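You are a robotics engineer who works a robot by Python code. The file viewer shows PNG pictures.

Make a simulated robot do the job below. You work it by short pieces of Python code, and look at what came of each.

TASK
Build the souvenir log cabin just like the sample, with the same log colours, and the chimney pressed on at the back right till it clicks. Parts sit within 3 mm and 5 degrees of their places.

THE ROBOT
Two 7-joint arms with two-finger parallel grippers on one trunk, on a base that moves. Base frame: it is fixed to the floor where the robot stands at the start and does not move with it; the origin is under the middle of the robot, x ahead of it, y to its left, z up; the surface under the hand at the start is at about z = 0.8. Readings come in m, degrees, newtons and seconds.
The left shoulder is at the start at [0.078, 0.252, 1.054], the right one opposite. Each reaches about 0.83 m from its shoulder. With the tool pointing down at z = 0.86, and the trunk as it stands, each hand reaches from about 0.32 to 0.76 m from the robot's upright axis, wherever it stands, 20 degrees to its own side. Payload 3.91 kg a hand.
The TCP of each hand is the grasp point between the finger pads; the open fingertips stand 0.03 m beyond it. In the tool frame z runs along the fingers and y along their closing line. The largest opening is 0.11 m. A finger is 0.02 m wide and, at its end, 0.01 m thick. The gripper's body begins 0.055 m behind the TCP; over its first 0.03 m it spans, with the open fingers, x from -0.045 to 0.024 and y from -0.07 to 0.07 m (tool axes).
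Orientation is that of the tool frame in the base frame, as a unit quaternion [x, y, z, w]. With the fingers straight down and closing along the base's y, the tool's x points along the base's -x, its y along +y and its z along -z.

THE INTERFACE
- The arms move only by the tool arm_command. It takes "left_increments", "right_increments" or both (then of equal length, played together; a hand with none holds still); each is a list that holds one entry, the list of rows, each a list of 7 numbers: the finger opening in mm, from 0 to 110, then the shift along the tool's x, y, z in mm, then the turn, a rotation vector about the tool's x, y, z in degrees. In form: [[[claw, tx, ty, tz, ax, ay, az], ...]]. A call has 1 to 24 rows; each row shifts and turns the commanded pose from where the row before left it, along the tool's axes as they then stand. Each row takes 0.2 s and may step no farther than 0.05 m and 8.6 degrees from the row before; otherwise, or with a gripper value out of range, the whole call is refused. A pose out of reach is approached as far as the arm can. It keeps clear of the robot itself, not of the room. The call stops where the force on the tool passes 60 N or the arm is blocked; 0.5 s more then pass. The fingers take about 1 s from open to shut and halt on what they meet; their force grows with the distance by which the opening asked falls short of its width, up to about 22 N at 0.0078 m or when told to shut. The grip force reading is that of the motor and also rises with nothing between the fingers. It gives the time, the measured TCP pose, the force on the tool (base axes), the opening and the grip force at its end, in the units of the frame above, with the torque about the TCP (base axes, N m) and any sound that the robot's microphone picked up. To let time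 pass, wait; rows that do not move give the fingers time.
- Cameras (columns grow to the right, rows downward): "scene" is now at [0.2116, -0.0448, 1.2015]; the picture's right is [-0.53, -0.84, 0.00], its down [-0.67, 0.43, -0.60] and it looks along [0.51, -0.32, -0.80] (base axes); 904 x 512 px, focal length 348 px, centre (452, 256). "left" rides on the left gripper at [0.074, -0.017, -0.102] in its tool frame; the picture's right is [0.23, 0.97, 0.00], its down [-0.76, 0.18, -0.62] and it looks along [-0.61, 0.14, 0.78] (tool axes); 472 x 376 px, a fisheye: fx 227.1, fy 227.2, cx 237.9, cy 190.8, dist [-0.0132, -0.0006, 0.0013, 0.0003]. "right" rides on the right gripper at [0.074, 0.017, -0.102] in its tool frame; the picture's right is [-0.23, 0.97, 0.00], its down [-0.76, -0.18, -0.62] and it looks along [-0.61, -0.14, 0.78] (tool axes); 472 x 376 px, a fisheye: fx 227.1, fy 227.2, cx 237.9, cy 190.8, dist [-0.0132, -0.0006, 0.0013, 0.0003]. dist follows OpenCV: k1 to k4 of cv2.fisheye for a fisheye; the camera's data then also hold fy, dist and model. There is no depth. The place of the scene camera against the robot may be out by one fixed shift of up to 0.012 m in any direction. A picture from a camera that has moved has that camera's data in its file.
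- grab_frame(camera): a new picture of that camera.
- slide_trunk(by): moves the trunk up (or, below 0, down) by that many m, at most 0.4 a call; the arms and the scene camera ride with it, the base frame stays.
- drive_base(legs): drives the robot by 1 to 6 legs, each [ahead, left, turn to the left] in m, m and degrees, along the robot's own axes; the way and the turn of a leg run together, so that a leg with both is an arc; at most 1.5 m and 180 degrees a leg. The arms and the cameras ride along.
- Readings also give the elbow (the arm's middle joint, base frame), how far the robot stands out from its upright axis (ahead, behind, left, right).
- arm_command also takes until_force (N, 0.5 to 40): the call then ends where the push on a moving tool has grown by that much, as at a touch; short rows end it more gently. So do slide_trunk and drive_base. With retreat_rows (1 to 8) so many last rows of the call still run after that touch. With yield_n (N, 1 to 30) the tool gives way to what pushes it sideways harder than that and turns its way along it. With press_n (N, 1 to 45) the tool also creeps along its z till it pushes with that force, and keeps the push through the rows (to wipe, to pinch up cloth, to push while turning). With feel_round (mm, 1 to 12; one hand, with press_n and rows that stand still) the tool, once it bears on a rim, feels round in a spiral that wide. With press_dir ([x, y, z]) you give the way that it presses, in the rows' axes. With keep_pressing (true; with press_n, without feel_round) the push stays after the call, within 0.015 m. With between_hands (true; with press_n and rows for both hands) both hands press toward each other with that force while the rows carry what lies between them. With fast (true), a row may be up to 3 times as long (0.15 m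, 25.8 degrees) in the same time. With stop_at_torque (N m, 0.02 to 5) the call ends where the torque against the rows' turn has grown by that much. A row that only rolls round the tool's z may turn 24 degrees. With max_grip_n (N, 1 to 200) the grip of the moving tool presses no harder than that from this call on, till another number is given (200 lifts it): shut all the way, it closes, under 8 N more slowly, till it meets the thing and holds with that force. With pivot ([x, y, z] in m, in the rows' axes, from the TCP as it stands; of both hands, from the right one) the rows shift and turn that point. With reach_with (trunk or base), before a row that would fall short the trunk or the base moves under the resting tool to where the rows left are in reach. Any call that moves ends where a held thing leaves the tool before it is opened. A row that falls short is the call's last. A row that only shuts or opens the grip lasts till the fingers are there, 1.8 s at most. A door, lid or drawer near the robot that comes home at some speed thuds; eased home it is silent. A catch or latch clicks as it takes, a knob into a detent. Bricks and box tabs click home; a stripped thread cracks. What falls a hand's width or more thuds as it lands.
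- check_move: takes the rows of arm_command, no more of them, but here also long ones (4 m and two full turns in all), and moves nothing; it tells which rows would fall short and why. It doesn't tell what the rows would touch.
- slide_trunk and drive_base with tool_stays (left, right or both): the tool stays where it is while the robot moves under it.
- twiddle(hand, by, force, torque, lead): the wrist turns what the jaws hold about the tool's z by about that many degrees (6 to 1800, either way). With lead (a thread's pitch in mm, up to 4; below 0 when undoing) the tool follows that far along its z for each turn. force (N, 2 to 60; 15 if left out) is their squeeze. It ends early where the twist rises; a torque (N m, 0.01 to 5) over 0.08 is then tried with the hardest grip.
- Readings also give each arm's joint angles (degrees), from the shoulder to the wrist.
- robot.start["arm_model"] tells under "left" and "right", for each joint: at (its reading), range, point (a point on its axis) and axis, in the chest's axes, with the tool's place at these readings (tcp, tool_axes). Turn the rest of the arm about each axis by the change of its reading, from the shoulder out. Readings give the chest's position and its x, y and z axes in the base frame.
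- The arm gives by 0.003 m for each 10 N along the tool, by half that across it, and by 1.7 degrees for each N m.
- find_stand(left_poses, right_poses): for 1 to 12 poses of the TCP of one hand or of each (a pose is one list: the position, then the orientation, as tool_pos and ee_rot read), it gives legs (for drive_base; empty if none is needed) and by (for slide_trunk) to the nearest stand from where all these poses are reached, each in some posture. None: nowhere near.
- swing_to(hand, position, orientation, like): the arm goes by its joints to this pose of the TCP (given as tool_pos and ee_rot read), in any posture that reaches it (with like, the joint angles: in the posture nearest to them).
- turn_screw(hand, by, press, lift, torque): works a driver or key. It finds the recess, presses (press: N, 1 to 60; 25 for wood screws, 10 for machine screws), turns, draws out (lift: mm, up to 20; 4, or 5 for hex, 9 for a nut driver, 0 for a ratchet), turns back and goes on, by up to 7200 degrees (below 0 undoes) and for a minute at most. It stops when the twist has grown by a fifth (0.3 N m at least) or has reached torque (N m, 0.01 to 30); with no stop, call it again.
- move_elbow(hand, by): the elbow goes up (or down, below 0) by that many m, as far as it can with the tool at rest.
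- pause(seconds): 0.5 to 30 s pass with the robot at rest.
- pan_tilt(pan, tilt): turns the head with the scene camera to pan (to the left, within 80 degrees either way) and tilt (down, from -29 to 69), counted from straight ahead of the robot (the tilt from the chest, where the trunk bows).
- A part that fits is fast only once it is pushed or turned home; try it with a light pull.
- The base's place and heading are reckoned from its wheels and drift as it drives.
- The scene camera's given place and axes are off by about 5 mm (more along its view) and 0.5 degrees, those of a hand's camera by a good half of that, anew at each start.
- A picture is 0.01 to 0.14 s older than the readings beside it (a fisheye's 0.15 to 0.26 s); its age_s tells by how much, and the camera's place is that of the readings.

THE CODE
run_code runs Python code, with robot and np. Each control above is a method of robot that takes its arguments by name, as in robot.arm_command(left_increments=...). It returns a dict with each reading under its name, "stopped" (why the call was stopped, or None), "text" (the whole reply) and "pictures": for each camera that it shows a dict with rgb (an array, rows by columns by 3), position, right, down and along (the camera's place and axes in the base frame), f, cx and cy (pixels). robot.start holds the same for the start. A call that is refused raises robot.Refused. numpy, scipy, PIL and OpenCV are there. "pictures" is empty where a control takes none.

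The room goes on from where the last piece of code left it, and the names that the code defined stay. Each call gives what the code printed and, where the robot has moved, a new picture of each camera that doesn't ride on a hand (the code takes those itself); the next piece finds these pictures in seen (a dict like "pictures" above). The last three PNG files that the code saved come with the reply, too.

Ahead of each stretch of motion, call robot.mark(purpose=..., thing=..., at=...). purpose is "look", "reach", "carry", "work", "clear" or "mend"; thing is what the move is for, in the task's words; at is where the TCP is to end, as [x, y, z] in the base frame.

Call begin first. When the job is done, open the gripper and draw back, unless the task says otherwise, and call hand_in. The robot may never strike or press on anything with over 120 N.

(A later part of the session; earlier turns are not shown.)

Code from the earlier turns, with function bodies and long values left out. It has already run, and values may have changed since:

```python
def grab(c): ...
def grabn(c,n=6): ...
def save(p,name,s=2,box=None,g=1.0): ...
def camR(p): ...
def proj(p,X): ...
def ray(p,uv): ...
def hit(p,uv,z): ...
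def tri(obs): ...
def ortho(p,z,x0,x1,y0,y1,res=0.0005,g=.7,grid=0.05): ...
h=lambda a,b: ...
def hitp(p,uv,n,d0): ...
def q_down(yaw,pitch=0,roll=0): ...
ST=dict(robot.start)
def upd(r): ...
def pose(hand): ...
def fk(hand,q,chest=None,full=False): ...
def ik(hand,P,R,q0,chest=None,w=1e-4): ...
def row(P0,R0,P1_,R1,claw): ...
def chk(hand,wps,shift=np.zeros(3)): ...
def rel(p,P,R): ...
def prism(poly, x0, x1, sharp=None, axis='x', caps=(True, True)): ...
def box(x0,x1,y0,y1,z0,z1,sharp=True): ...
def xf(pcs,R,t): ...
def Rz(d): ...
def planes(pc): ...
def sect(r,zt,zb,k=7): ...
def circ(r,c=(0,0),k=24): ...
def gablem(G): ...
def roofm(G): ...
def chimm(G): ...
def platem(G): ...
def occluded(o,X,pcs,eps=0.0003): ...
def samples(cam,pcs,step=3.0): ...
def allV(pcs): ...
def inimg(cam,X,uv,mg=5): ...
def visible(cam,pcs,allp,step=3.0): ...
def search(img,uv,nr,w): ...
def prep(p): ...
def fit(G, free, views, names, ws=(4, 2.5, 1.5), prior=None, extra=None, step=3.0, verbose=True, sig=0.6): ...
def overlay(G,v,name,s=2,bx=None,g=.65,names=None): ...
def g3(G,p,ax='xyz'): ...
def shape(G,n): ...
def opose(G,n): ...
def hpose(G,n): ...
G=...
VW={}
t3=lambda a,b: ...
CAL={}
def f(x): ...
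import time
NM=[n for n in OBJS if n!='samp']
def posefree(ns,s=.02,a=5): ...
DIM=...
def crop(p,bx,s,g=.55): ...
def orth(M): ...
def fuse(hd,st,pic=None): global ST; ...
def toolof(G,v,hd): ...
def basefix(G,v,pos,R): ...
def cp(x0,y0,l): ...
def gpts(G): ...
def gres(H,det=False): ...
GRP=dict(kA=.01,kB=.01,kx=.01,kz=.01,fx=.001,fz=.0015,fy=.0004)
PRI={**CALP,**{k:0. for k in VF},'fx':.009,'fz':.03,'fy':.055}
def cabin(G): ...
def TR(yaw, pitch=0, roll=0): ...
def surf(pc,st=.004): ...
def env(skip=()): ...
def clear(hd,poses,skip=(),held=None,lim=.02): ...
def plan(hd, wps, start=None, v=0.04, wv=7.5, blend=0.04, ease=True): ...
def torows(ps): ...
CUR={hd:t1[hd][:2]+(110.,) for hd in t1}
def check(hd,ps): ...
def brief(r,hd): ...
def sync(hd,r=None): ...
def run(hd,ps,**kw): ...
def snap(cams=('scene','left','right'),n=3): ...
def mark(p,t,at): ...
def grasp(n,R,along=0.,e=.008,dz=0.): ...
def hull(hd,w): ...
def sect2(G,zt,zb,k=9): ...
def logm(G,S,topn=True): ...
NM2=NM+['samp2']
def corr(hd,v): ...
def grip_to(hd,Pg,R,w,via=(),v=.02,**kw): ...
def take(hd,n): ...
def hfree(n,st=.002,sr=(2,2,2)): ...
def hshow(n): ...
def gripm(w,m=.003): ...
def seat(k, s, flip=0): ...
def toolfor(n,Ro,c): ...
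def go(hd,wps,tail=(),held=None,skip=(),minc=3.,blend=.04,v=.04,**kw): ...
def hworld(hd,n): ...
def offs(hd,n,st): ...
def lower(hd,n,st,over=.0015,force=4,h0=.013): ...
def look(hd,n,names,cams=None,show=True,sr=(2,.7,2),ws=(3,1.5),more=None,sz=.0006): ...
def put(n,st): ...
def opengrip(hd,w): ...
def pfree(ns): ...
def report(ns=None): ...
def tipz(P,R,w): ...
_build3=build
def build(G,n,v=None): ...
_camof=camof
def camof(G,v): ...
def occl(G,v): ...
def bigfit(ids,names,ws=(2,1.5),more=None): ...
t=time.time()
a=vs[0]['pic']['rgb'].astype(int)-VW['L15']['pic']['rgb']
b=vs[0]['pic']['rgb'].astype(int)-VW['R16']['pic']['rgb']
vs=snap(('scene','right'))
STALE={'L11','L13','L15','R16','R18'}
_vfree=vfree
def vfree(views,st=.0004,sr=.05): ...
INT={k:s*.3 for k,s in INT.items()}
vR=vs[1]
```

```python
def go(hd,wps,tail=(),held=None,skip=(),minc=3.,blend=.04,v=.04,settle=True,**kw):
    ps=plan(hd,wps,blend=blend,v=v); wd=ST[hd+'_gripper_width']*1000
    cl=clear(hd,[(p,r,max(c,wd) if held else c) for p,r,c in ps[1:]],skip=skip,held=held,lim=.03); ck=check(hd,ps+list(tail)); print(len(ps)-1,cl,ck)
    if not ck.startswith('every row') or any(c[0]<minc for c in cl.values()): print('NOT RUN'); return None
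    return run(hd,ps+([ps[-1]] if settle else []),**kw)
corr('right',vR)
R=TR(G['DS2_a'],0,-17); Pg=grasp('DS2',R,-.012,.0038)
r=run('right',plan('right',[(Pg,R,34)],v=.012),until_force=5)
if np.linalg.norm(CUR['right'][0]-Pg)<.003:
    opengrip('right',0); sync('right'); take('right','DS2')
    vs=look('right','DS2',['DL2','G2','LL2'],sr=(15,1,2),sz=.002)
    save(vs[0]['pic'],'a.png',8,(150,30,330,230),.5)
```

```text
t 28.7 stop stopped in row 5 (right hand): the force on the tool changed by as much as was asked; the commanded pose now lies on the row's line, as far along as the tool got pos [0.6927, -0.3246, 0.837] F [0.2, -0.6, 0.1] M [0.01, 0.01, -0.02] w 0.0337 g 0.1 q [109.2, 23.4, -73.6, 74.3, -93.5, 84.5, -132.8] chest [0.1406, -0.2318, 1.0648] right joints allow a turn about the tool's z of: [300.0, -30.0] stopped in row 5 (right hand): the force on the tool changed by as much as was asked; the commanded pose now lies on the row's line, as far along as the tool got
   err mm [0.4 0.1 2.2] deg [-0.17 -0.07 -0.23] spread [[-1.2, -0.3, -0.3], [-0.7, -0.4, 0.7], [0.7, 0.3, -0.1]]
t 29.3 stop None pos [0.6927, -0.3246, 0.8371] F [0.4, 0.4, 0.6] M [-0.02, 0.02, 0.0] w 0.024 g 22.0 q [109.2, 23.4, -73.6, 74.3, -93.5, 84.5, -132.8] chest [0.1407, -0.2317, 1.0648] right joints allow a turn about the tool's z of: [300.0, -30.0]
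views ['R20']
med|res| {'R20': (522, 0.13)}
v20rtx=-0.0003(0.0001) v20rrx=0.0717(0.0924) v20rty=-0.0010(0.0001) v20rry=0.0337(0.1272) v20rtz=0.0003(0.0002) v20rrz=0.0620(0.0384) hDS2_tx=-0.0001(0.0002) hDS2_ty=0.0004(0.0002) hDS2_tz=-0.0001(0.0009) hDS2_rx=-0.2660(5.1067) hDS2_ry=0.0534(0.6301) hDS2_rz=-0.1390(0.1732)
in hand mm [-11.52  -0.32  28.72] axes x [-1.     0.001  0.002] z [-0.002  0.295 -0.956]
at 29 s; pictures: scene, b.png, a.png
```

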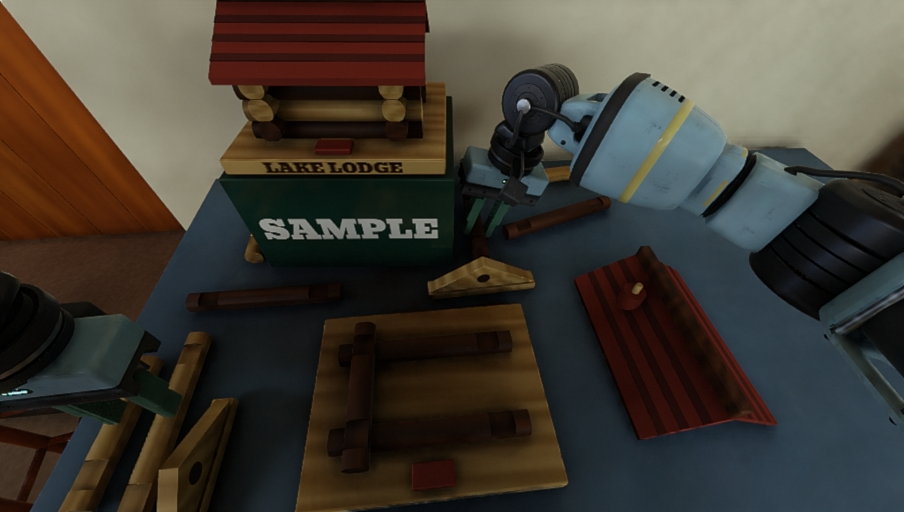

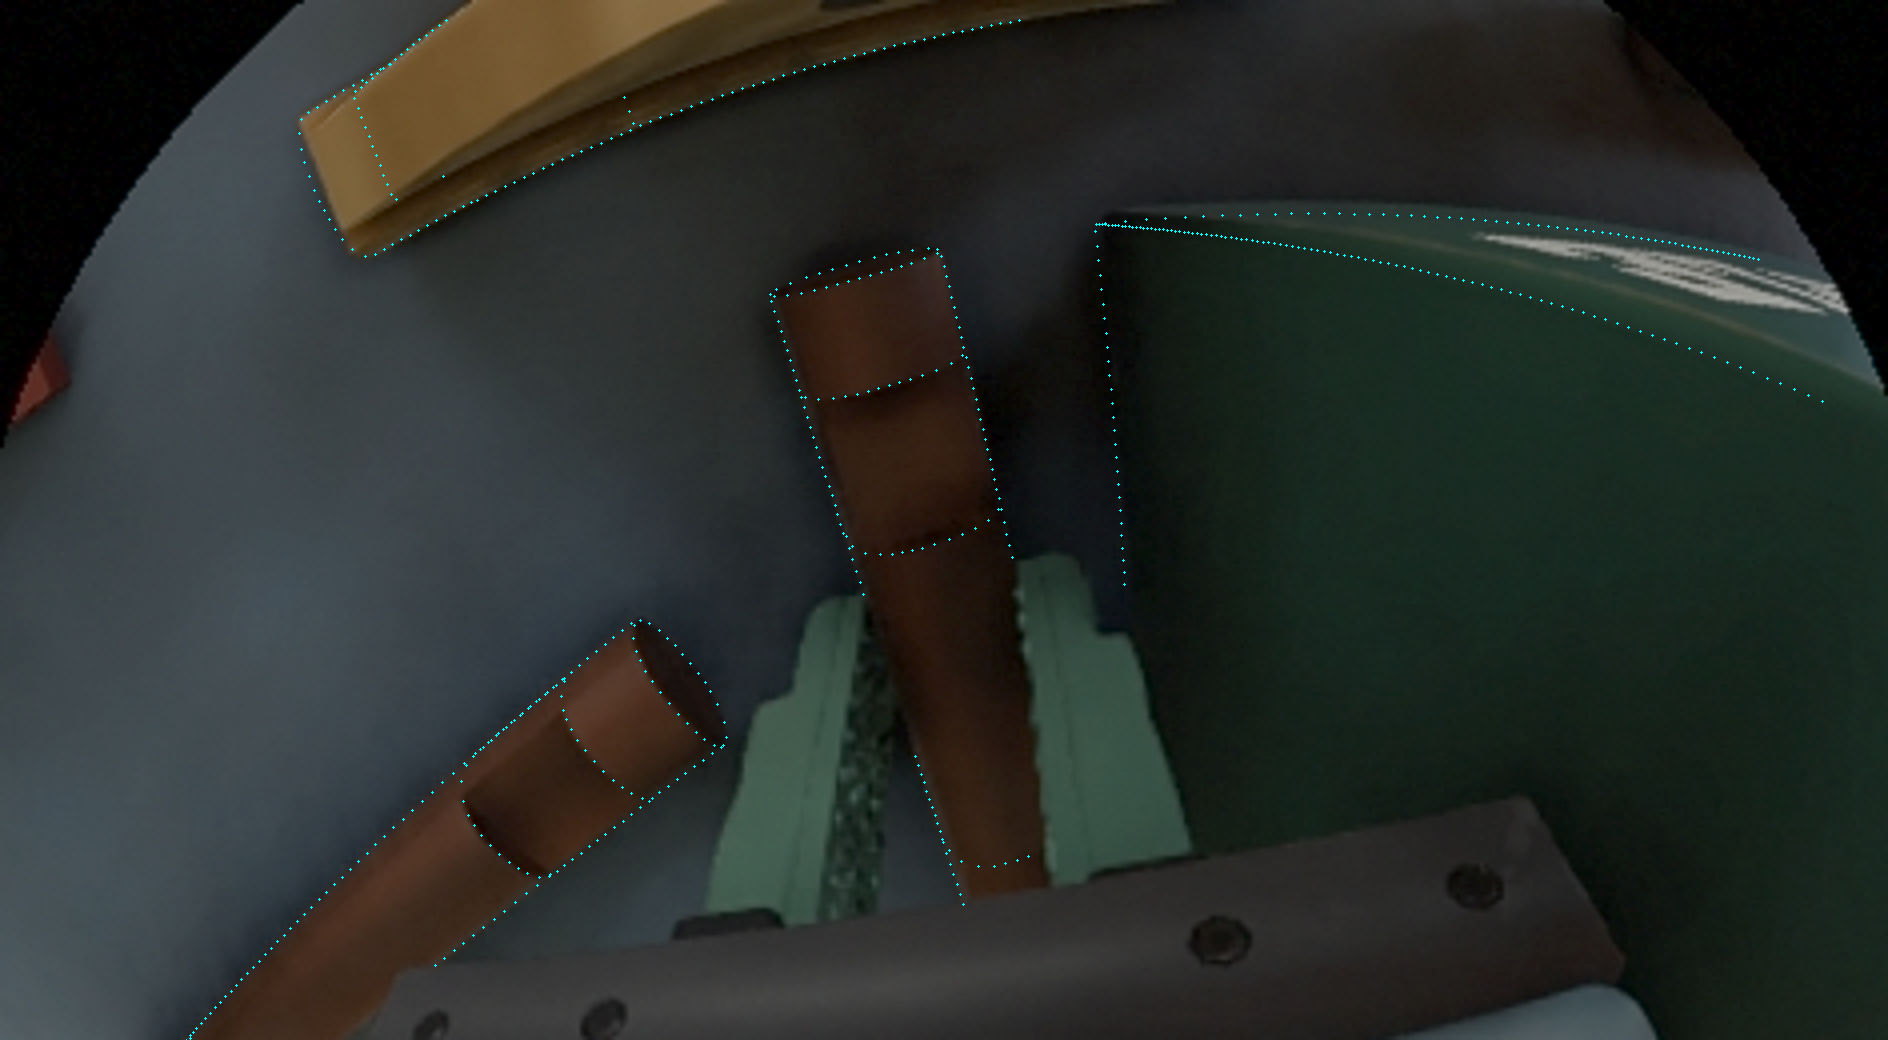

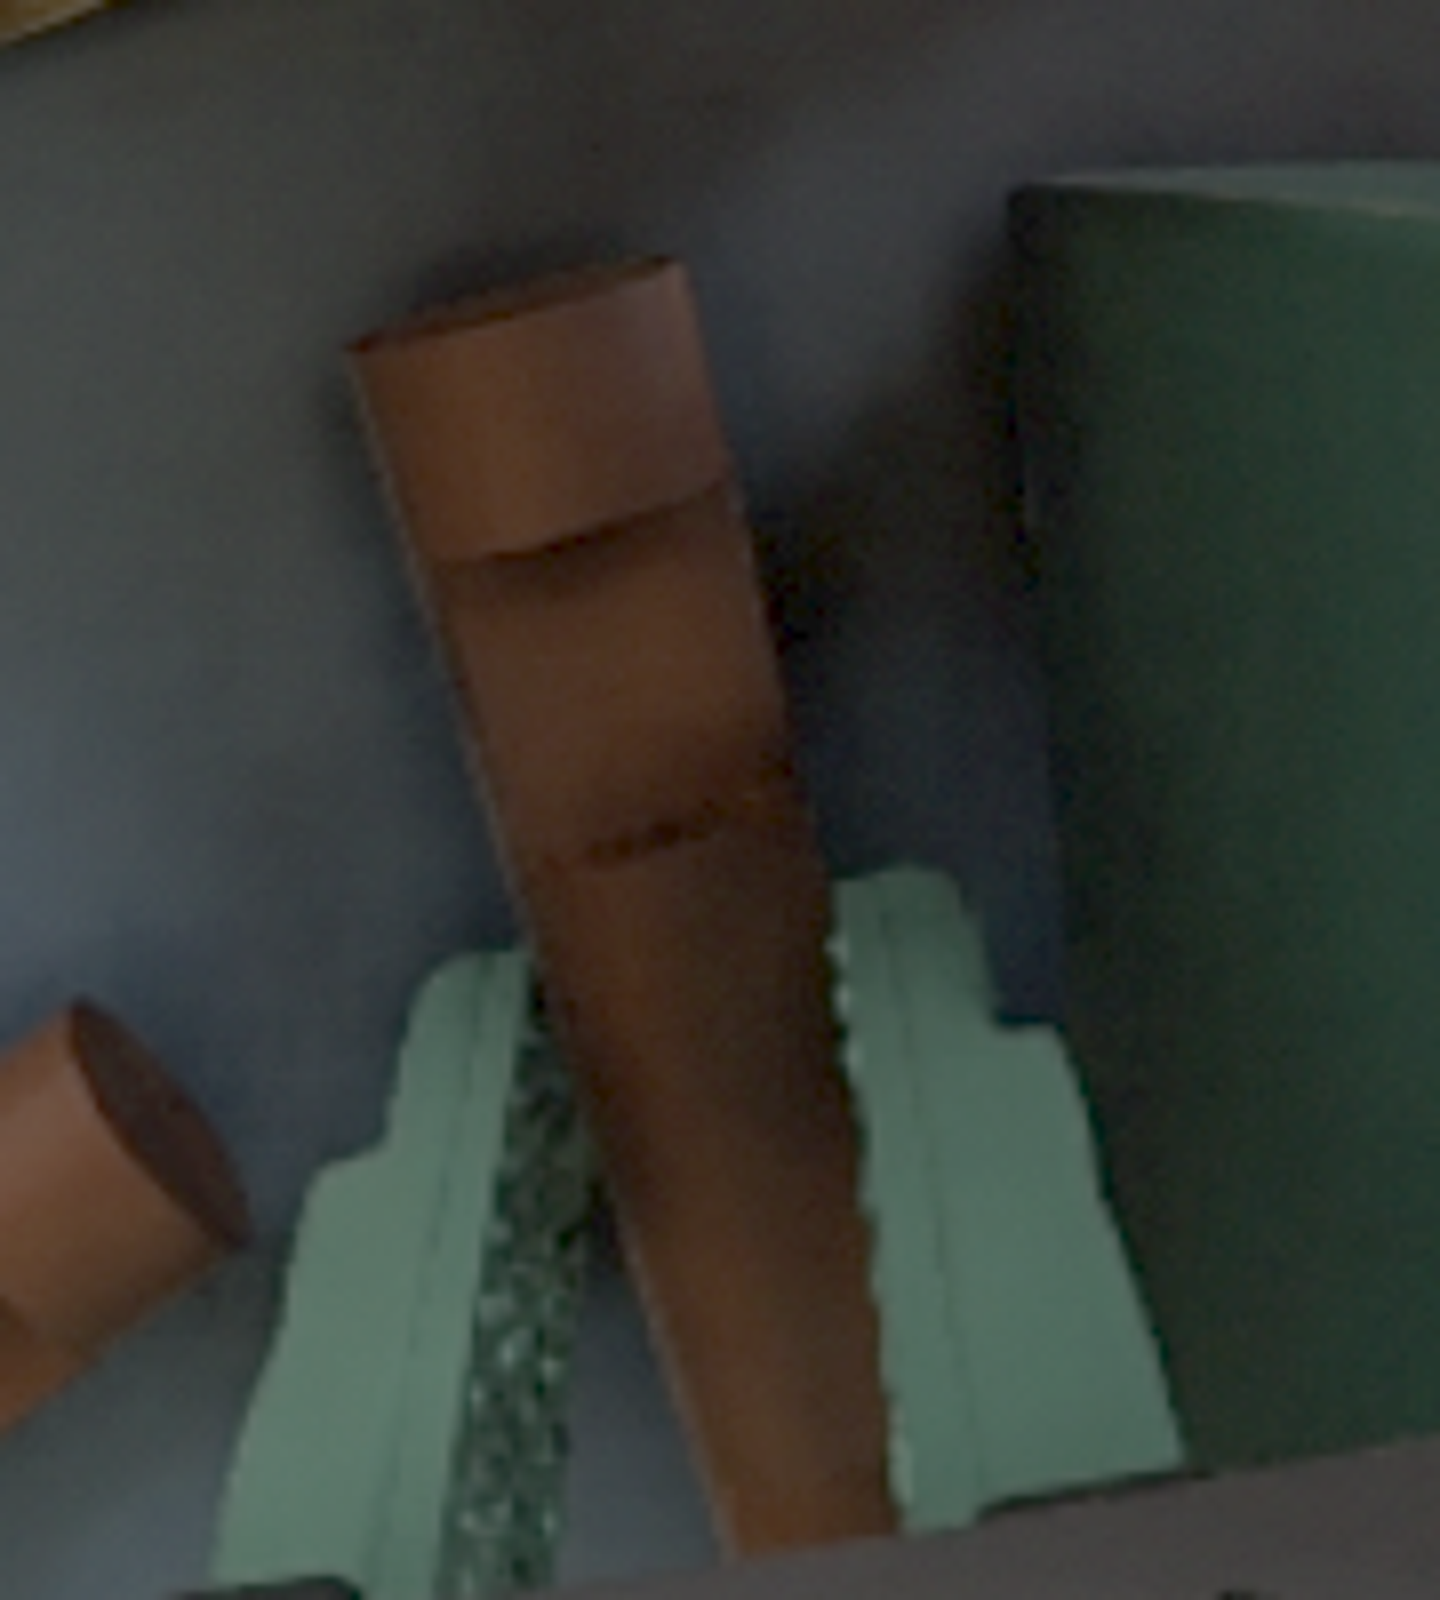

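```python
G.update(PDF=.11,PDB=.11)
Pt,Rt=toolfor('DS2',*seat(1,-1)); P,R,_=CUR['right']
mark('carry','dark short log',Pt)
r=run('right',plan('right',[(P+[0,-.005,.03],R,0)],v=.02))
r=upd(robot.pause(seconds=.5)); brief(r,'right')
vs=look('right','DS2',['DL2','G2','LL2'],sr=(15,2,2),sz=.002,show=False)
save(vs[0]['pic'],'a.png',5,(150,30,330,230),.5)
```

```text
t 30.6 stop None pos [0.6931, -0.3292, 0.8664] F [0.0, 0.8, -0.2] M [0.01, 0.0, 0.01] w 0.024 g 21.9 q [111.6, 24.0, -72.5, 75.0, -91.9, 87.2, -132.2] chest [0.1407, -0.2317, 1.0648] right joints allow a turn about the tool's z of: [300.0, -40.0]
   err mm [ 0.2  0.5 -1.5] deg [-0.11 -0.02 -0.05] spread [[-1.3, 0.5, -0.2], [-0.2, 0.5, 1.2], [0.6, -0.3, -0.2]]
t 31.1 stop None pos [0.6931, -0.3293, 0.8665] F [-0.5, 0.2, 0.2] M [0.0, -0.03, 0.0] w 0.024 g 21.9 q [111.7, 24.0, -72.4, 74.9, -91.9, 87.2, -132.2] chest [0.1407, -0.2318, 1.0648]
views ['R21']
med|res| {'R21': (566, 0.17)}
v21rtx=0.0002(0.0002) v21rrx=0.0503(0.0927) v21rty=-0.0006(0.0001) v21rry=0.0542(0.1327) v21rtz=0.0013(0.0002) v21rrz=0.1043(0.0372) hDS2_tx=-0.0002(0.0002) hDS2_ty=0.0005(0.0003) hDS2_tz=0.0003(0.0012) hDS2_rx=2.2740(3.1908) hDS2_ry=0.0178(0.6340) hDS2_rz=-0.4014(0.1580)
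in hand mm [-11.67  -0.15  29.11] axes x [-1.    -0.003  0.001] z [-0.001  0.252 -0.968]
at 31 s; pictures: scene, a.png
```

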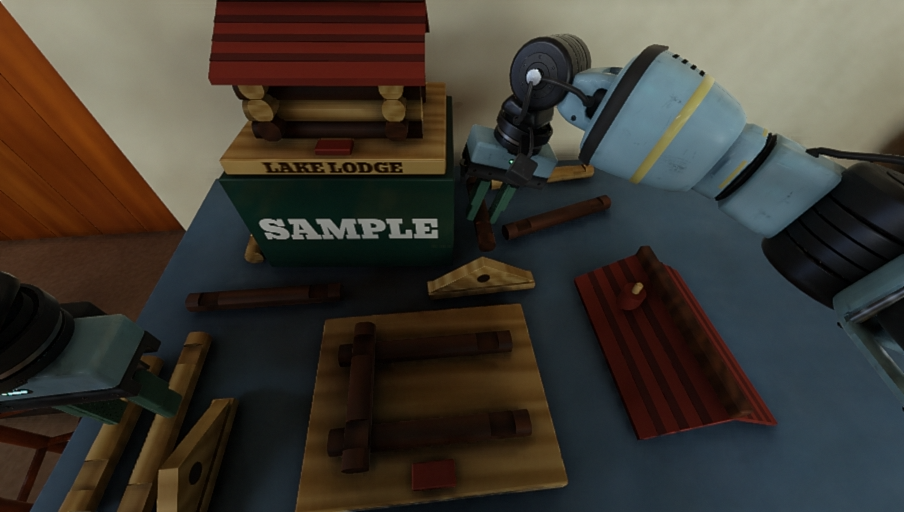

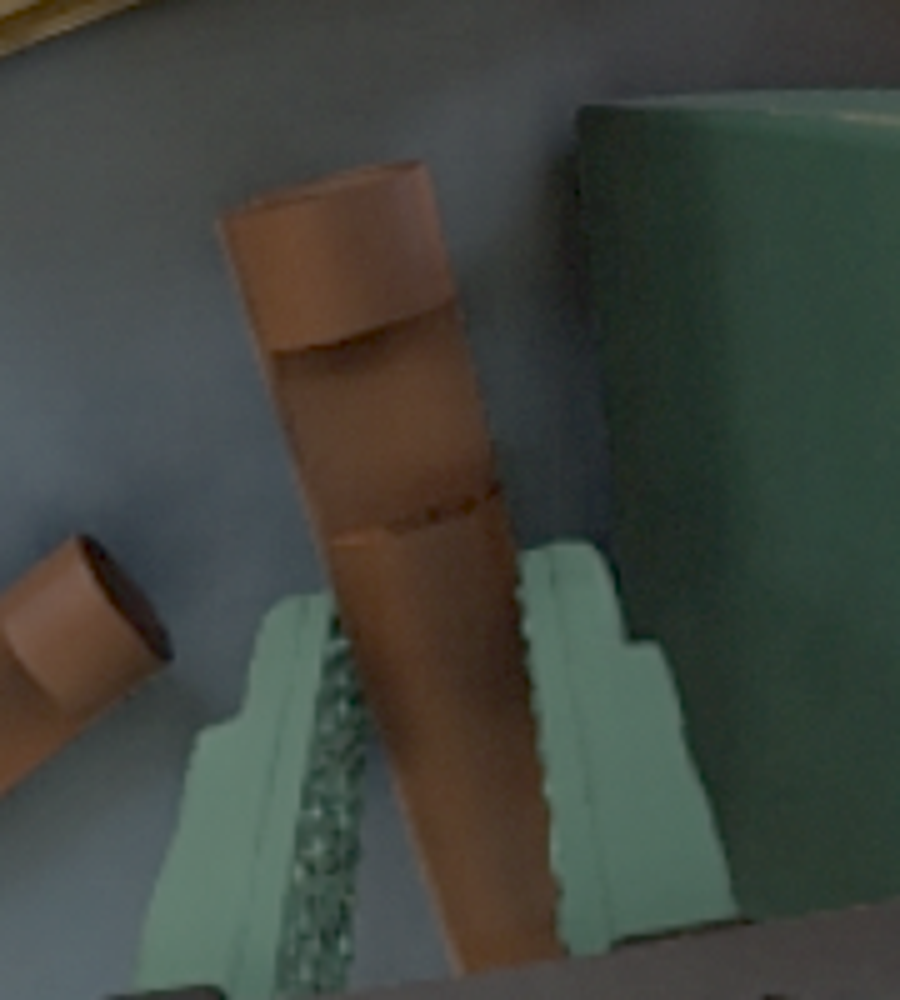

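```python
G['hDS2_rx']=0
Pt,Rt=toolfor('DS2',*seat(1,-1)); P,R,_=CUR['right']
r=go('right',[(P+[0,-.015,.06],R,0),(Pt+[0,0,.065],Rt,0),(Pt+[0,0,.02],Rt,0)],tail=[(Pt,Rt,0)],held='hDS2',blend=[.03,.03],v=.035)
if r:
    vs=look('right','DS2',['plate','DS1p','table'],sr=(3,1,2)); offs('right','DS2',seat(1,-1))
```

```text
12 {'ped': (15.8, 'rail', 0), 'G2': (24.8, 'held', 6), 'plate': (10.5, 'held', 11)} every row is in reach
t 33.8 stop None pos [0.4347, -0.3137, 0.8838] F [-1.3, 1.3, -0.1] M [-0.01, -0.04, 0.01] w 0.024 g 21.7 q [107.3, 38.4, -71.9, 134.9, -93.4, 87.5, -87.3] chest [0.1407, -0.2317, 1.0647] right joints allow a turn about the tool's z of: [260.0, -80.0]
   err mm [ 0.4  0.5 -0.6] deg [-0.01  0.21  0.03] spread [[-1.5, 0.1, -0.8], [-1.4, -0.5, 1.1], [1.0, 0.1, 0.1]]
views ['R22']
med|res| {'R22': (850, 0.2)}
v22rtx=-0.0004(0.0001) v22rrx=0.1560(0.0572) v22rty=-0.0011(0.0001) v22rry=0.1417(0.0616) v22rtz=-0.0004(0.0002) v22rrz=-0.0170(0.0322) hDS2_tx=-0.0002(0.0001) hDS2_ty=0.0003(0.0001) hDS2_tz=0.0002(0.0005) hDS2_rx=-0.0682(2.4272) hDS2_ry=-0.0598(0.3833) hDS2_rz=-0.2936(0.1242)
in hand mm [-11.65  -0.38  29.  ] axes x [-1.    -0.001 -0.   ] z [ 0.     0.291 -0.957]
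part - seat mm [-0.24 -0.77 19.03] deg [0.08 0.28 0.12]
at 34 s; pictures: scene, b.png
```

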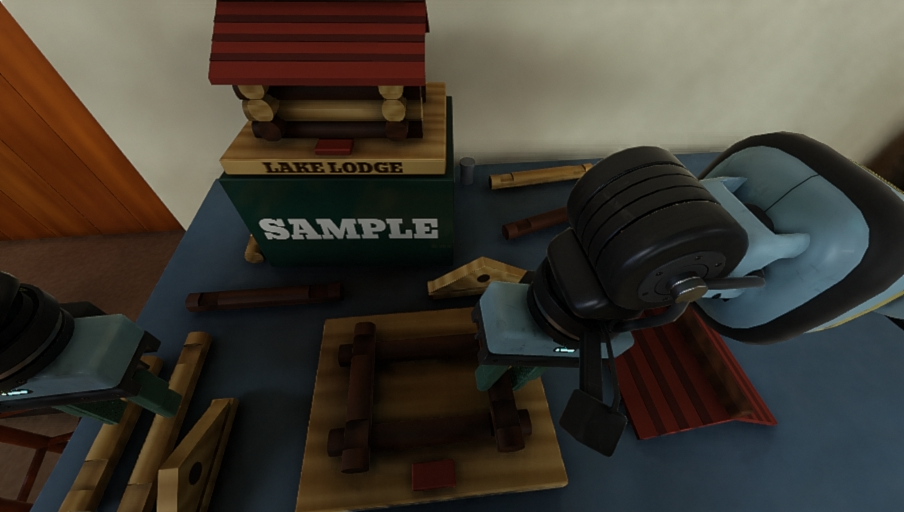

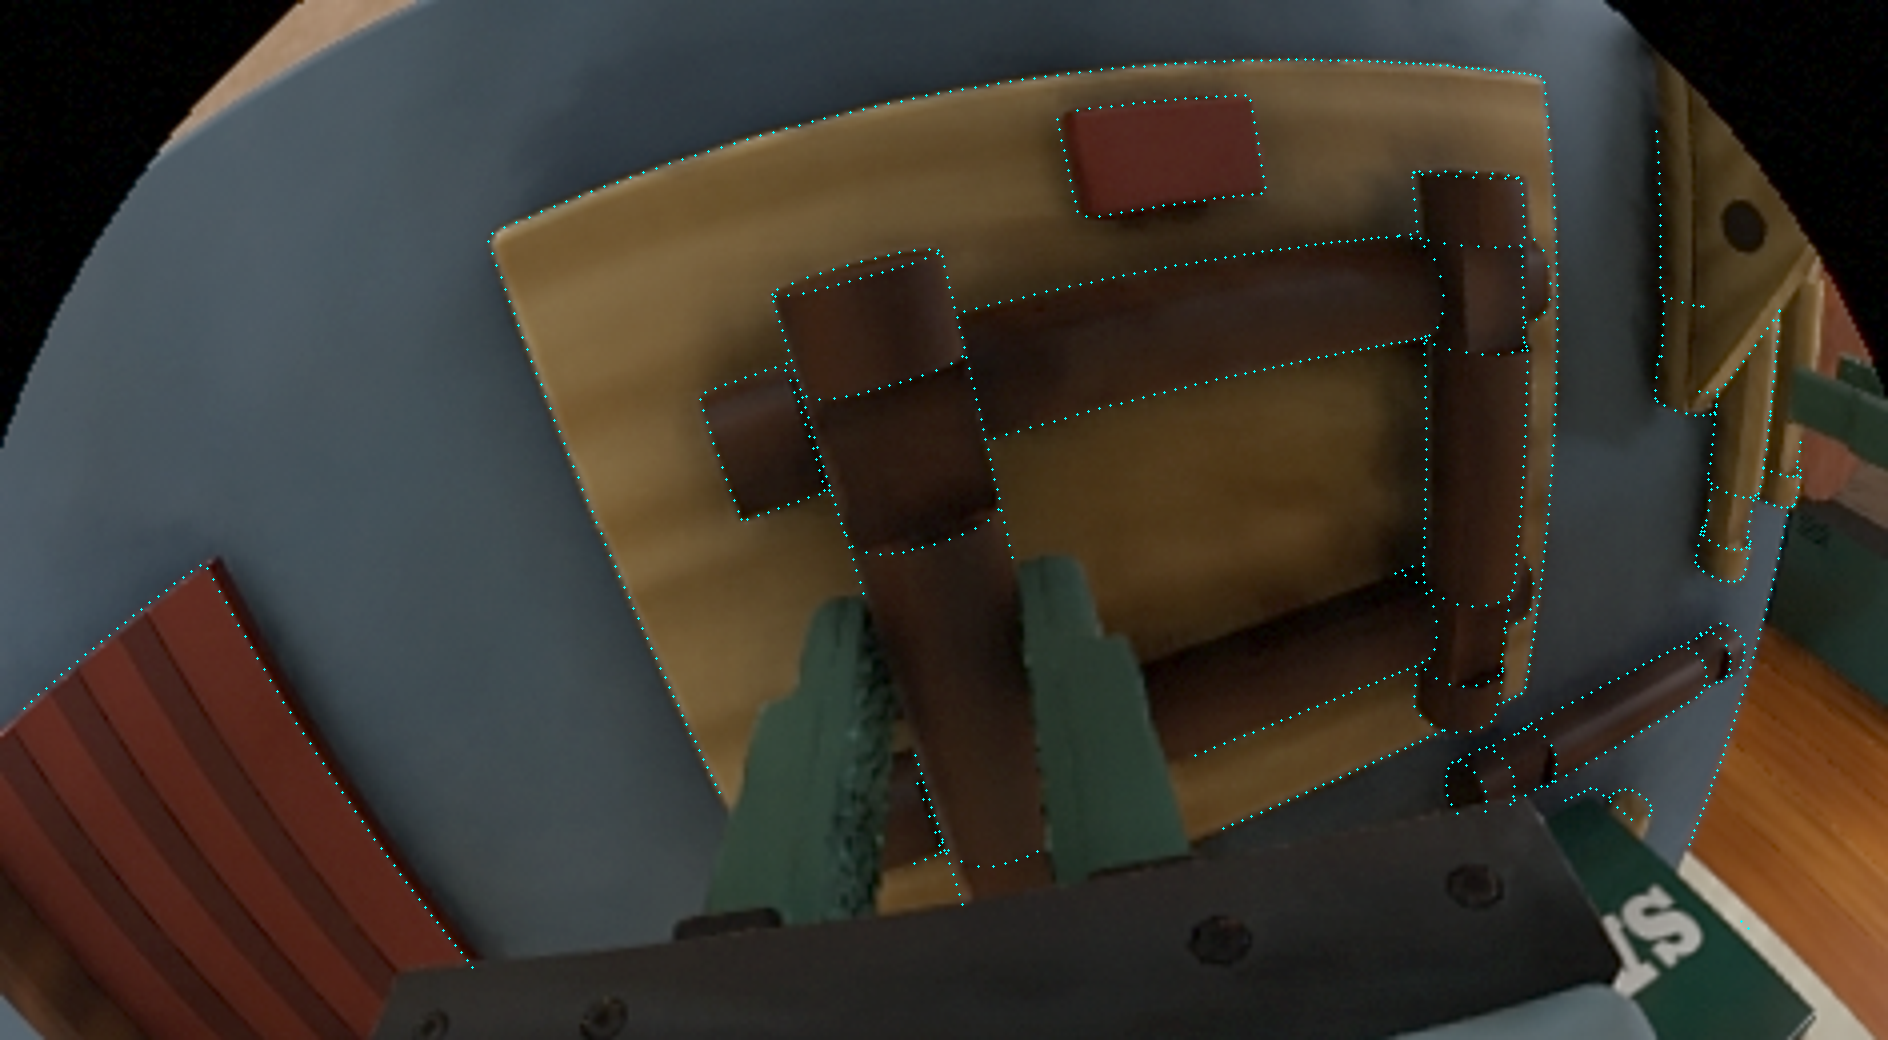

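```python
def setdown(hd,n,st,names,thing,w=38,**kw):
    r=lower(hd,n,st,**kw); vs=look(hd,n,names,show=False); offs(hd,n,st)
    R,c=hworld(hd,n); tilt=abs(R[2,0])
    if c[2]-st[1][2]<.0032 and tilt<.03:
        mark('clear',thing,CUR[hd][0]+[0,0,.06]); opengrip(hd,w); put(n,st); return True
    overlay(G,vs[0],'b.png',4,(0,0,472,260)); print('NOT SEATED'); return False
ok=setdown('right','DS2',seat(1,-1),['plate','DS1p'],'dark short log')
P,R0,_=CUR['right']
for roll in(0,8,10,12,14):
    R=TR(G['LL2_a']-180,0,-roll); Pg=grasp('LL2',R,0,.006)
    ps=plan('right',[(P+[0,-.015,.09],R0,38),([.70,-.44,.94],R,38),(Pg+R.apply([0,0,-.04]),R,38)],blend=[.04,.06])
    print(roll,round(tipz(Pg,R,36)*1000,1),clear('right',[(Pg,R,36)],lim=.04),check('right',ps+[(Pg,R,36)]),ik('right',Pg,R,[112,13,-65,35,-117,81,-78]))
```

```text
part - seat mm [-0.24 -0.77 19.03] deg [0.08 0.28 0.12]
t 36.2 stop stopped in row 8 (right hand): the force on the tool changed by as much as was asked; the commanded pose now lies on the row's line, as far along as the tool got pos [0.4349, -0.3134, 0.8658] F [-0.3, -1.1, 0.4] M [0.03, 0.08, 0.0] w 0.024 g 22.3 q [105.3, 38.6, -73.6, 135.1, -96.9, 86.5, -87.8] chest [0.1406, -0.2318, 1.0647] right joints allow a turn about the tool's z of: [260.0, -80.0] stopped in row 8 (right hand): the force on the tool changed by as much as was asked; the commanded pose now lies on the row's line, as far along as the tool got
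   err mm [-0.6  0.5  2.9] deg [-0.11 -0.28  0.16] spread [[-0.7, 0.4, -0.2], [-0.3, -0.5, 1.1], [0.4, -0.1, -0.2]]
views ['R23']
med|res| {'R23': (841, 0.26)}
v23rtx=0.0008(0.0001) v23rrx=0.1955(0.0740) v23rty=-0.0011(0.0001) v23rry=0.0533(0.0646) v23rtz=-0.0012(0.0002) v23rrz=-0.1321(0.0298) hDS2_tx=-0.0002(0.0001) hDS2_ty=0.0005(0.0002) hDS2_tz=-0.0001(0.0005) hDS2_rx=0.4010(1.8853) hDS2_ry=0.0170(0.3651) hDS2_rz=-0.1927(0.1534)
in hand mm [-11.63  -0.22  28.72] axes x [-1.     0.     0.001] z [-0.001  0.284 -0.959]
part - seat mm [ 0.33 -0.47  0.59] deg [ 0.55 -0.13  0.12]
t 36.9 stop None pos [0.4349, -0.3133, 0.8657] F [-0.8, 0.0, 0.4] M [-0.03, 0.02, 0.02] w 0.0377 g 0.1 q [105.3, 38.6, -73.6, 135.1, -96.8, 86.5, -87.8] chest [0.1407, -0.2318, 1.0647] right joints allow a turn about the tool's z of: [260.0, -80.0]
0 5.9 {'table': (5.9, 'tip', 0), 'LL2': (5.9, 'tip', 0), 'wall': (8.8, 'blue', 0)} right hand would fall short: row 18, 19 (row 18: the arm is stretched; short by 0.02 m and 0.0 degrees; the last pose is in reach with the trunk moved by -0.2 m; with reach_with the robot looks for a place from which the rows are in reach) (array([ 117.9219,    2.3745,  -66.7147,   10.7263, -113.8983,   85.5133,  -89.7237]), np.float64(0.02034881021529212))
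8 2.5 {'table': (2.5, 'tip', 0), 'LL2': (5.8, 'tip', 0), 'wall': (22.4, 'rail', 0)} every row is in reach (array([ 115.9071,    6.0355,  -64.759 ,   18.785 , -115.8739,   83.2575,  -86.2295]), np.float64(2.502609179294085e-07))
10 1.7 {'table': (1.7, 'tip', 0), 'LL2': (5.7, 'tip', 0), 'wall': (25.4, 'rail', 0)} every row is in reach (array([ 113.6059,   10.9371,  -65.0127,   29.8114, -116.1461,   83.5307,  -81.0162]), np.float64(3.549904234080132e-08))
12 0.8 {'table': (0.8, 'tip', 0), 'LL2': (5.6, 'tip', 0), 'wall': (28.4, 'rail', 0)} every row is in reach (array([ 112.5542,   14.1021,  -66.5249,   36.4563, -115.2685,   82.4288,  -77.6579]), np.float64(7.213027298084666e-09))
14 0.0 {'table': (0.0, 'tip', 0), 'LL2': (5.5, 'tip', 0), 'wall': (31.5, 'rail', 0)} every row is in reach (array([ 111.1294,   16.3716,  -65.6366,   41.6758, -116.6734,   81.673 ,  -75.2709]), np.float64(2.6010160242566196e-08))
at 37 s; pictures: scene
```

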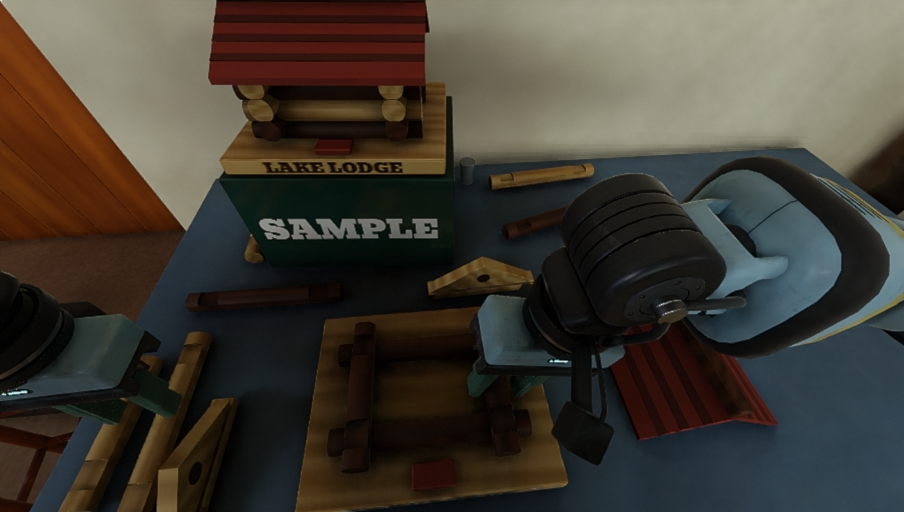

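```python
Rs=Rz(G['ped_a']); cs=np.array([G['ped_x'],G['ped_y'],G['Z0']+G['PDH']+G['PLH']])
tg=np.array([cs+Rs@[.045,-.099,z] for z in(.030,.054)])
for pos in([.68,-.41,.98],[.72,-.42,.98],[.74,-.41,.98],[.74,-.41,1.0],[.77,-.41,.99]):
    for yaw in(0,-15,-30):
        R=TR(yaw,0,-17); v=dict(VW['R23'],stop='x',tools={'right':(np.array(pos),R,.038)}); c=camof(G,v); uv=proj(c,tg)
        print(pos,yaw,uv.round(0).tolist(),inimg(c,tg,uv),occluded(c['position'],tg,occl(G,v)+build(G,'samp2')))
```

```text
[0.68, -0.41, 0.98] 0 [[412.0, 225.0], [426.0, 240.0]] [ True  True] [ True  True]
[0.68, -0.41, 0.98] -15 [[435.0, 184.0], [453.0, 198.0]] [ True  True] [False False]
[0.68, -0.41, 0.98] -30 [[452.0, 138.0], [472.0, 150.0]] [ True False] [False False]
[0.72, -0.42, 0.98] 0 [[428.0, 193.0], [445.0, 207.0]] [ True  True] [False False]
[0.72, -0.42, 0.98] -15 [[446.0, 148.0], [466.0, 161.0]] [ True  True] [False False]
[0.72, -0.42, 0.98] -30 [[455.0, 97.0], [479.0, 109.0]] [ True False] [False False]
[0.74, -0.41, 0.98] 0 [[429.0, 179.0], [448.0, 194.0]] [ True  True] [False False]
[0.74, -0.41, 0.98] -15 [[443.0, 135.0], [466.0, 148.0]] [ True  True] [False False]
[0.74, -0.41, 0.98] -30 [[448.0, 84.0], [475.0, 95.0]] [ True False] [False False]
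[0.74, -0.41, 1.0] 0 [[414.0, 168.0], [432.0, 182.0]] [ True  True] [False False]
[0.74, -0.41, 1.0] -15 [[425.0, 125.0], [447.0, 137.0]] [ True  True] [False False]
[0.74, -0.41, 1.0] -30 [[427.0, 76.0], [453.0, 85.0]] [ True False] [False False]
[0.77, -0.41, 0.99] 0 [[428.0, 145.0], [450.0, 158.0]] [ True  True] [False False]
[0.77, -0.41, 0.99] -15 [[435.0, 98.0], [460.0, 109.0]] [ True  True] [False False]
[0.77, -0.41, 0.99] -30 [[430.0, 46.0], [460.0, 53.0]] [False False] [False False]
at 37 s; pictures: none, as the robot has not moved
```

```python
R=TR(G['LL2_a']-180,0,-10); Pg=grasp('LL2',R,0,.005); P,R0,_=CUR['right']
mark('reach','light long log',Pg)
r=go('right',[(P+[0,-.018,.08],R0,38),([.70,-.42,.985],TR(-12,0,-17),38)],blend=.04)
if r:
    vs=snap(('scene','right')); save(vs[1]['pic'],'b.png',4,(0,0,472,300),.6)
    fit(G,{**vfree(vs[:1],.001,.1),**pfree(['DS1p','DS2p'])},vs[:1],['plate','DS1p','DS2p'],ws=(2,1.5),step=2,verbose=False); report()
    overlay(G,vs[0],'a.png',5,(285,290,585,512),names=['DS2p'])
```

```text
11 {'plate': (17.1, 'tip', 0), 'DS2p': (11.5, 'tip', 0)} every row is in reach
t 39.4 stop None pos [0.6995, -0.4186, 0.9867] F [0.2, 0.0, -0.1] M [-0.03, 0.02, 0.03] w 0.0377 g 0.0 q [120.5, 32.7, -65.1, 76.2, -87.9, 98.5, -123.4] chest [0.1411, -0.2323, 1.0649] right joints allow a turn about the tool's z of: [290.0, -40.0]
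   err mm [-0.1  1.6  2.2] deg [ 0.05 -0.02 -0.32] spread [[-1.3, -0.6, 0.1], [-0.4, -0.2, -0.5], [0.7, 0.3, 0.1]]
views ['S24', 'R24']
DS1p off mm [-0.3 -0.1  0.9] deg [-0.   0.2  0.1]
DS2p off mm [0.1 0.4 1. ] deg [-0.   0.2  0.3]
at 39 s; pictures: scene, b.png, a.png
```

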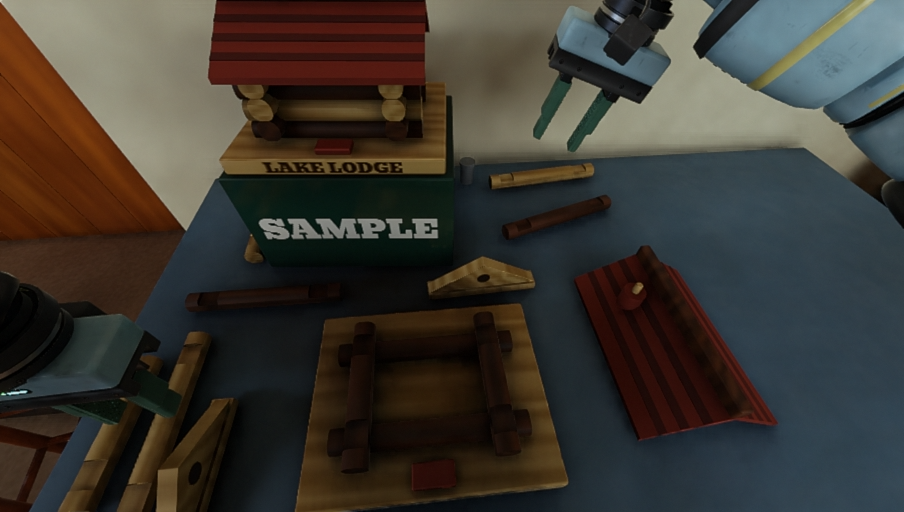

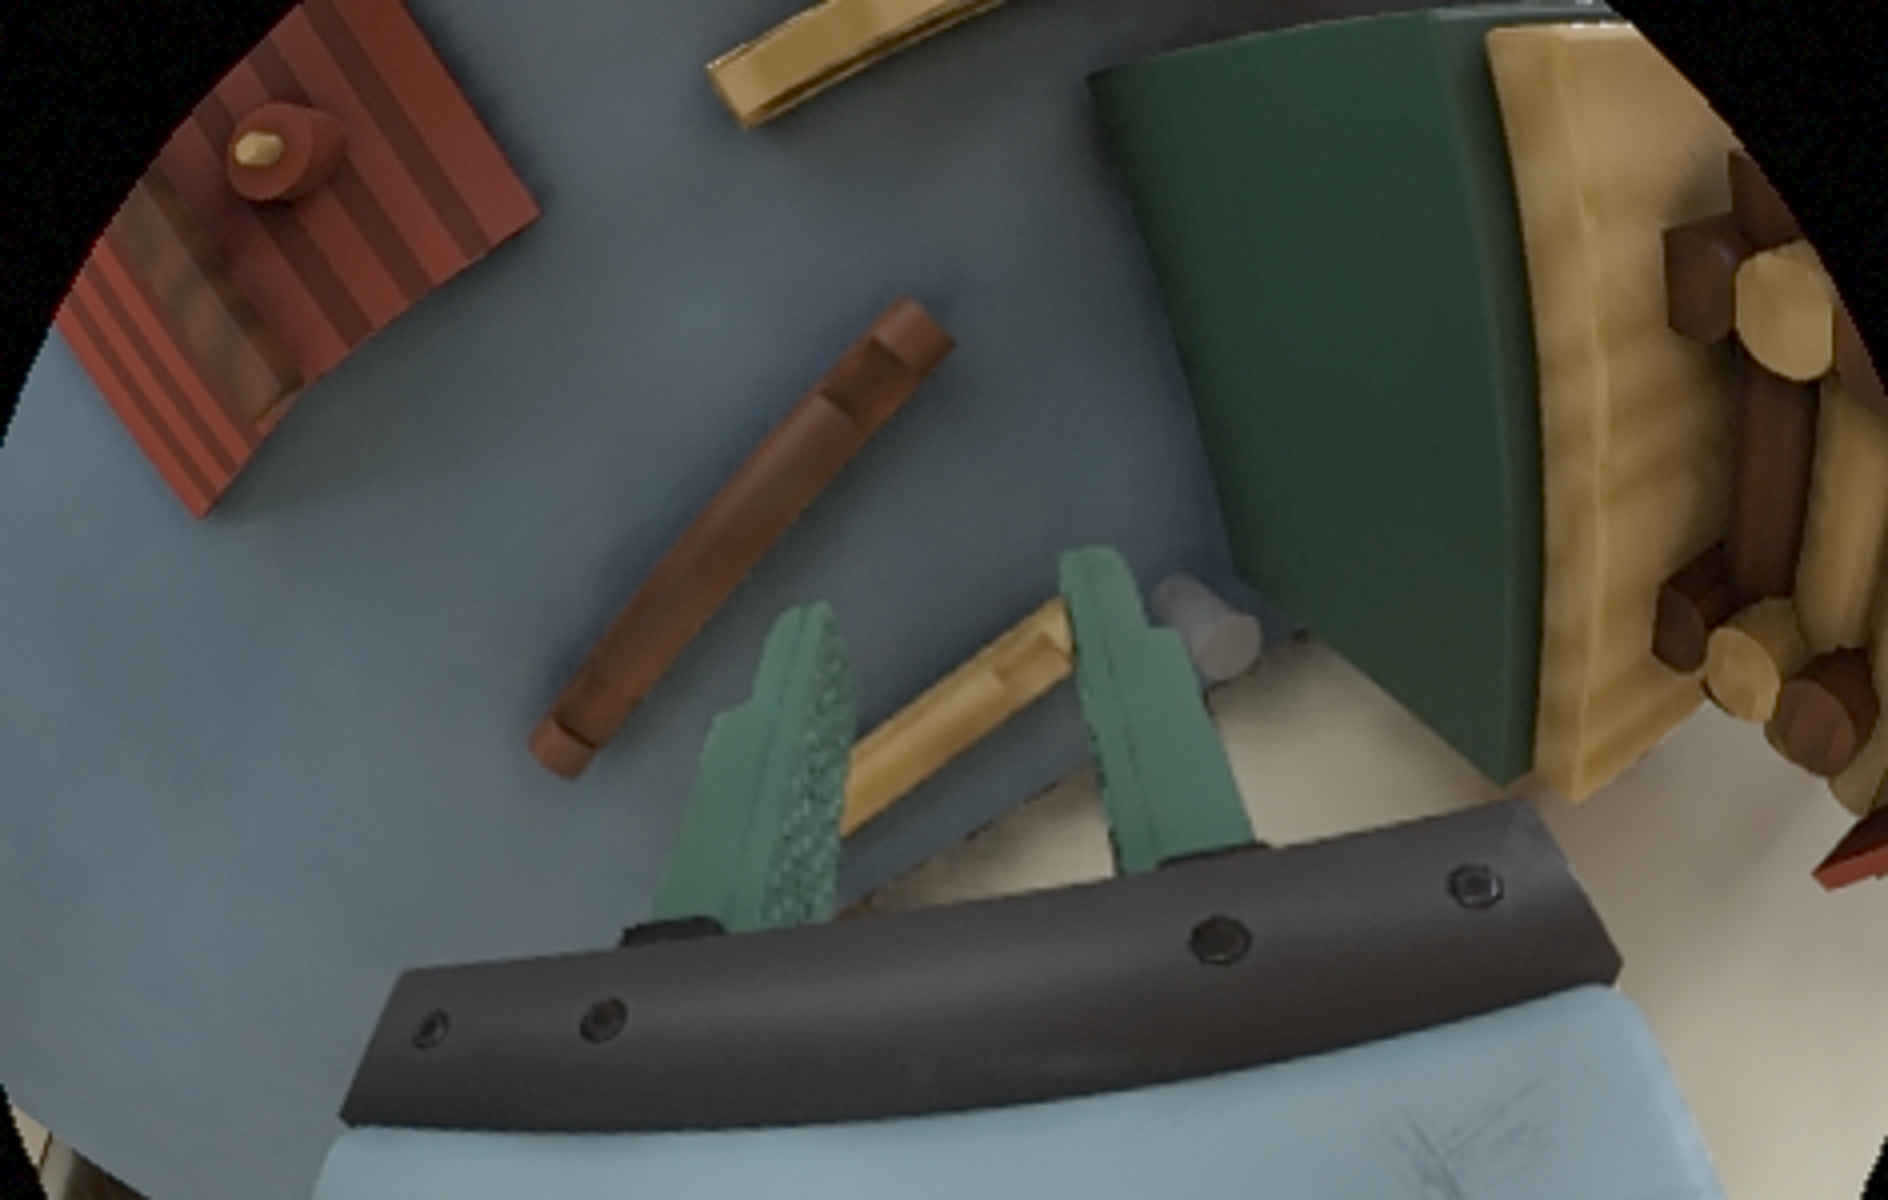

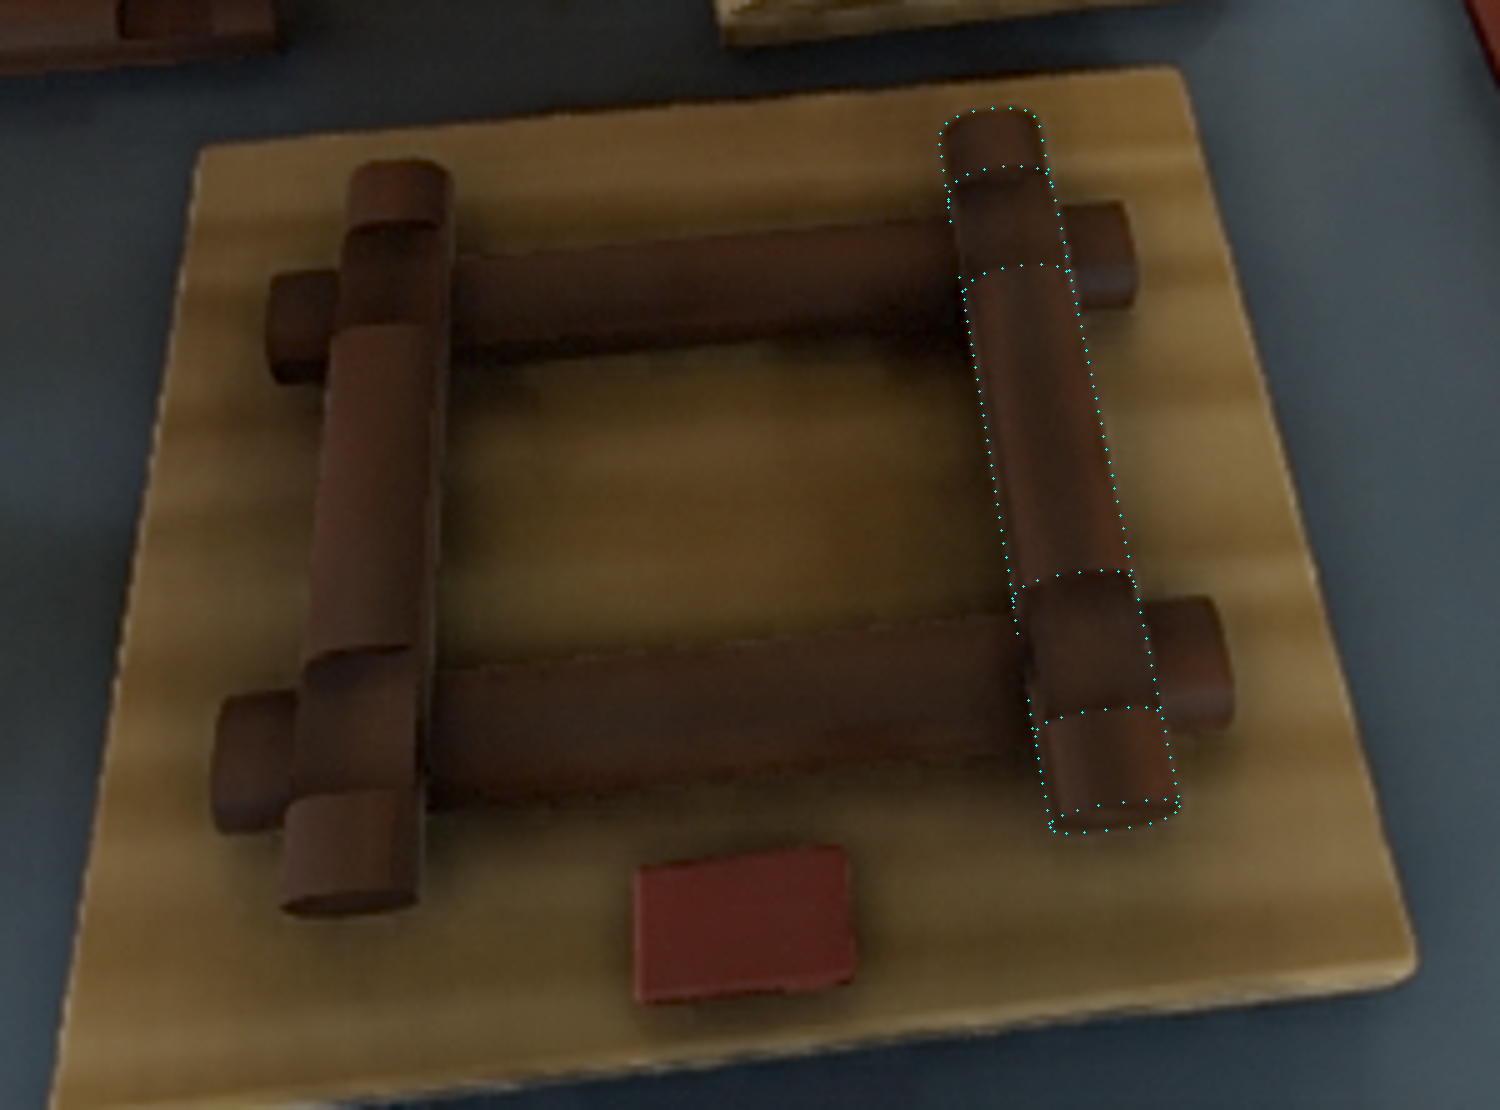

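```python
R=TR(G['LL2_a']-180,0,-10); Pg=grasp('LL2',R,.01,.005); back=R.apply([0,0,-1])
r=go('right',[(Pg+back*.07,R,35),(Pg+back*.035,R,35)],tail=[(Pg,R,35)],blend=.04)
if r:
    vs=look('right',None,['LL2','DL2','table','chim'],more=posefree(['LL2'],.001,.5))
```

```text
12 {'LL2': (22.2, 'tip', 11)} every row is in reach
t 42.3 stop None pos [0.8145, -0.4462, 0.8661] F [0.2, 0.1, -0.2] M [-0.02, -0.04, 0.0] w 0.0347 g 0.0 q [117.9, 14.6, -74.5, 38.0, -106.9, 85.5, -75.2] chest [0.141, -0.2322, 1.0649] right joints allow a turn about the tool's z of: [250.0, -90.0]
   err mm [-0.7  0.4 -1.6] deg [-0.24  0.08  0.17] spread [[-0.4, -0.8, 0.3], [-0.7, -0.3, -0.5], [0.4, 0.4, -0.0]]
views ['R25']
med|res| {'R25': (437, 0.15)}
v25rtx=0.0012(0.0002) v25rrx=0.0073(0.1022) v25rty=0.0011(0.0003) v25rry=0.0617(0.1028) v25rtz=-0.0008(0.0002) v25rrz=-0.1035(0.0873) LL2_x=0.8261(0.0002) LL2_y=-0.4542(0.0002) LL2_a=97.3994(0.1004)
at 42 s; pictures: scene, b.png
```

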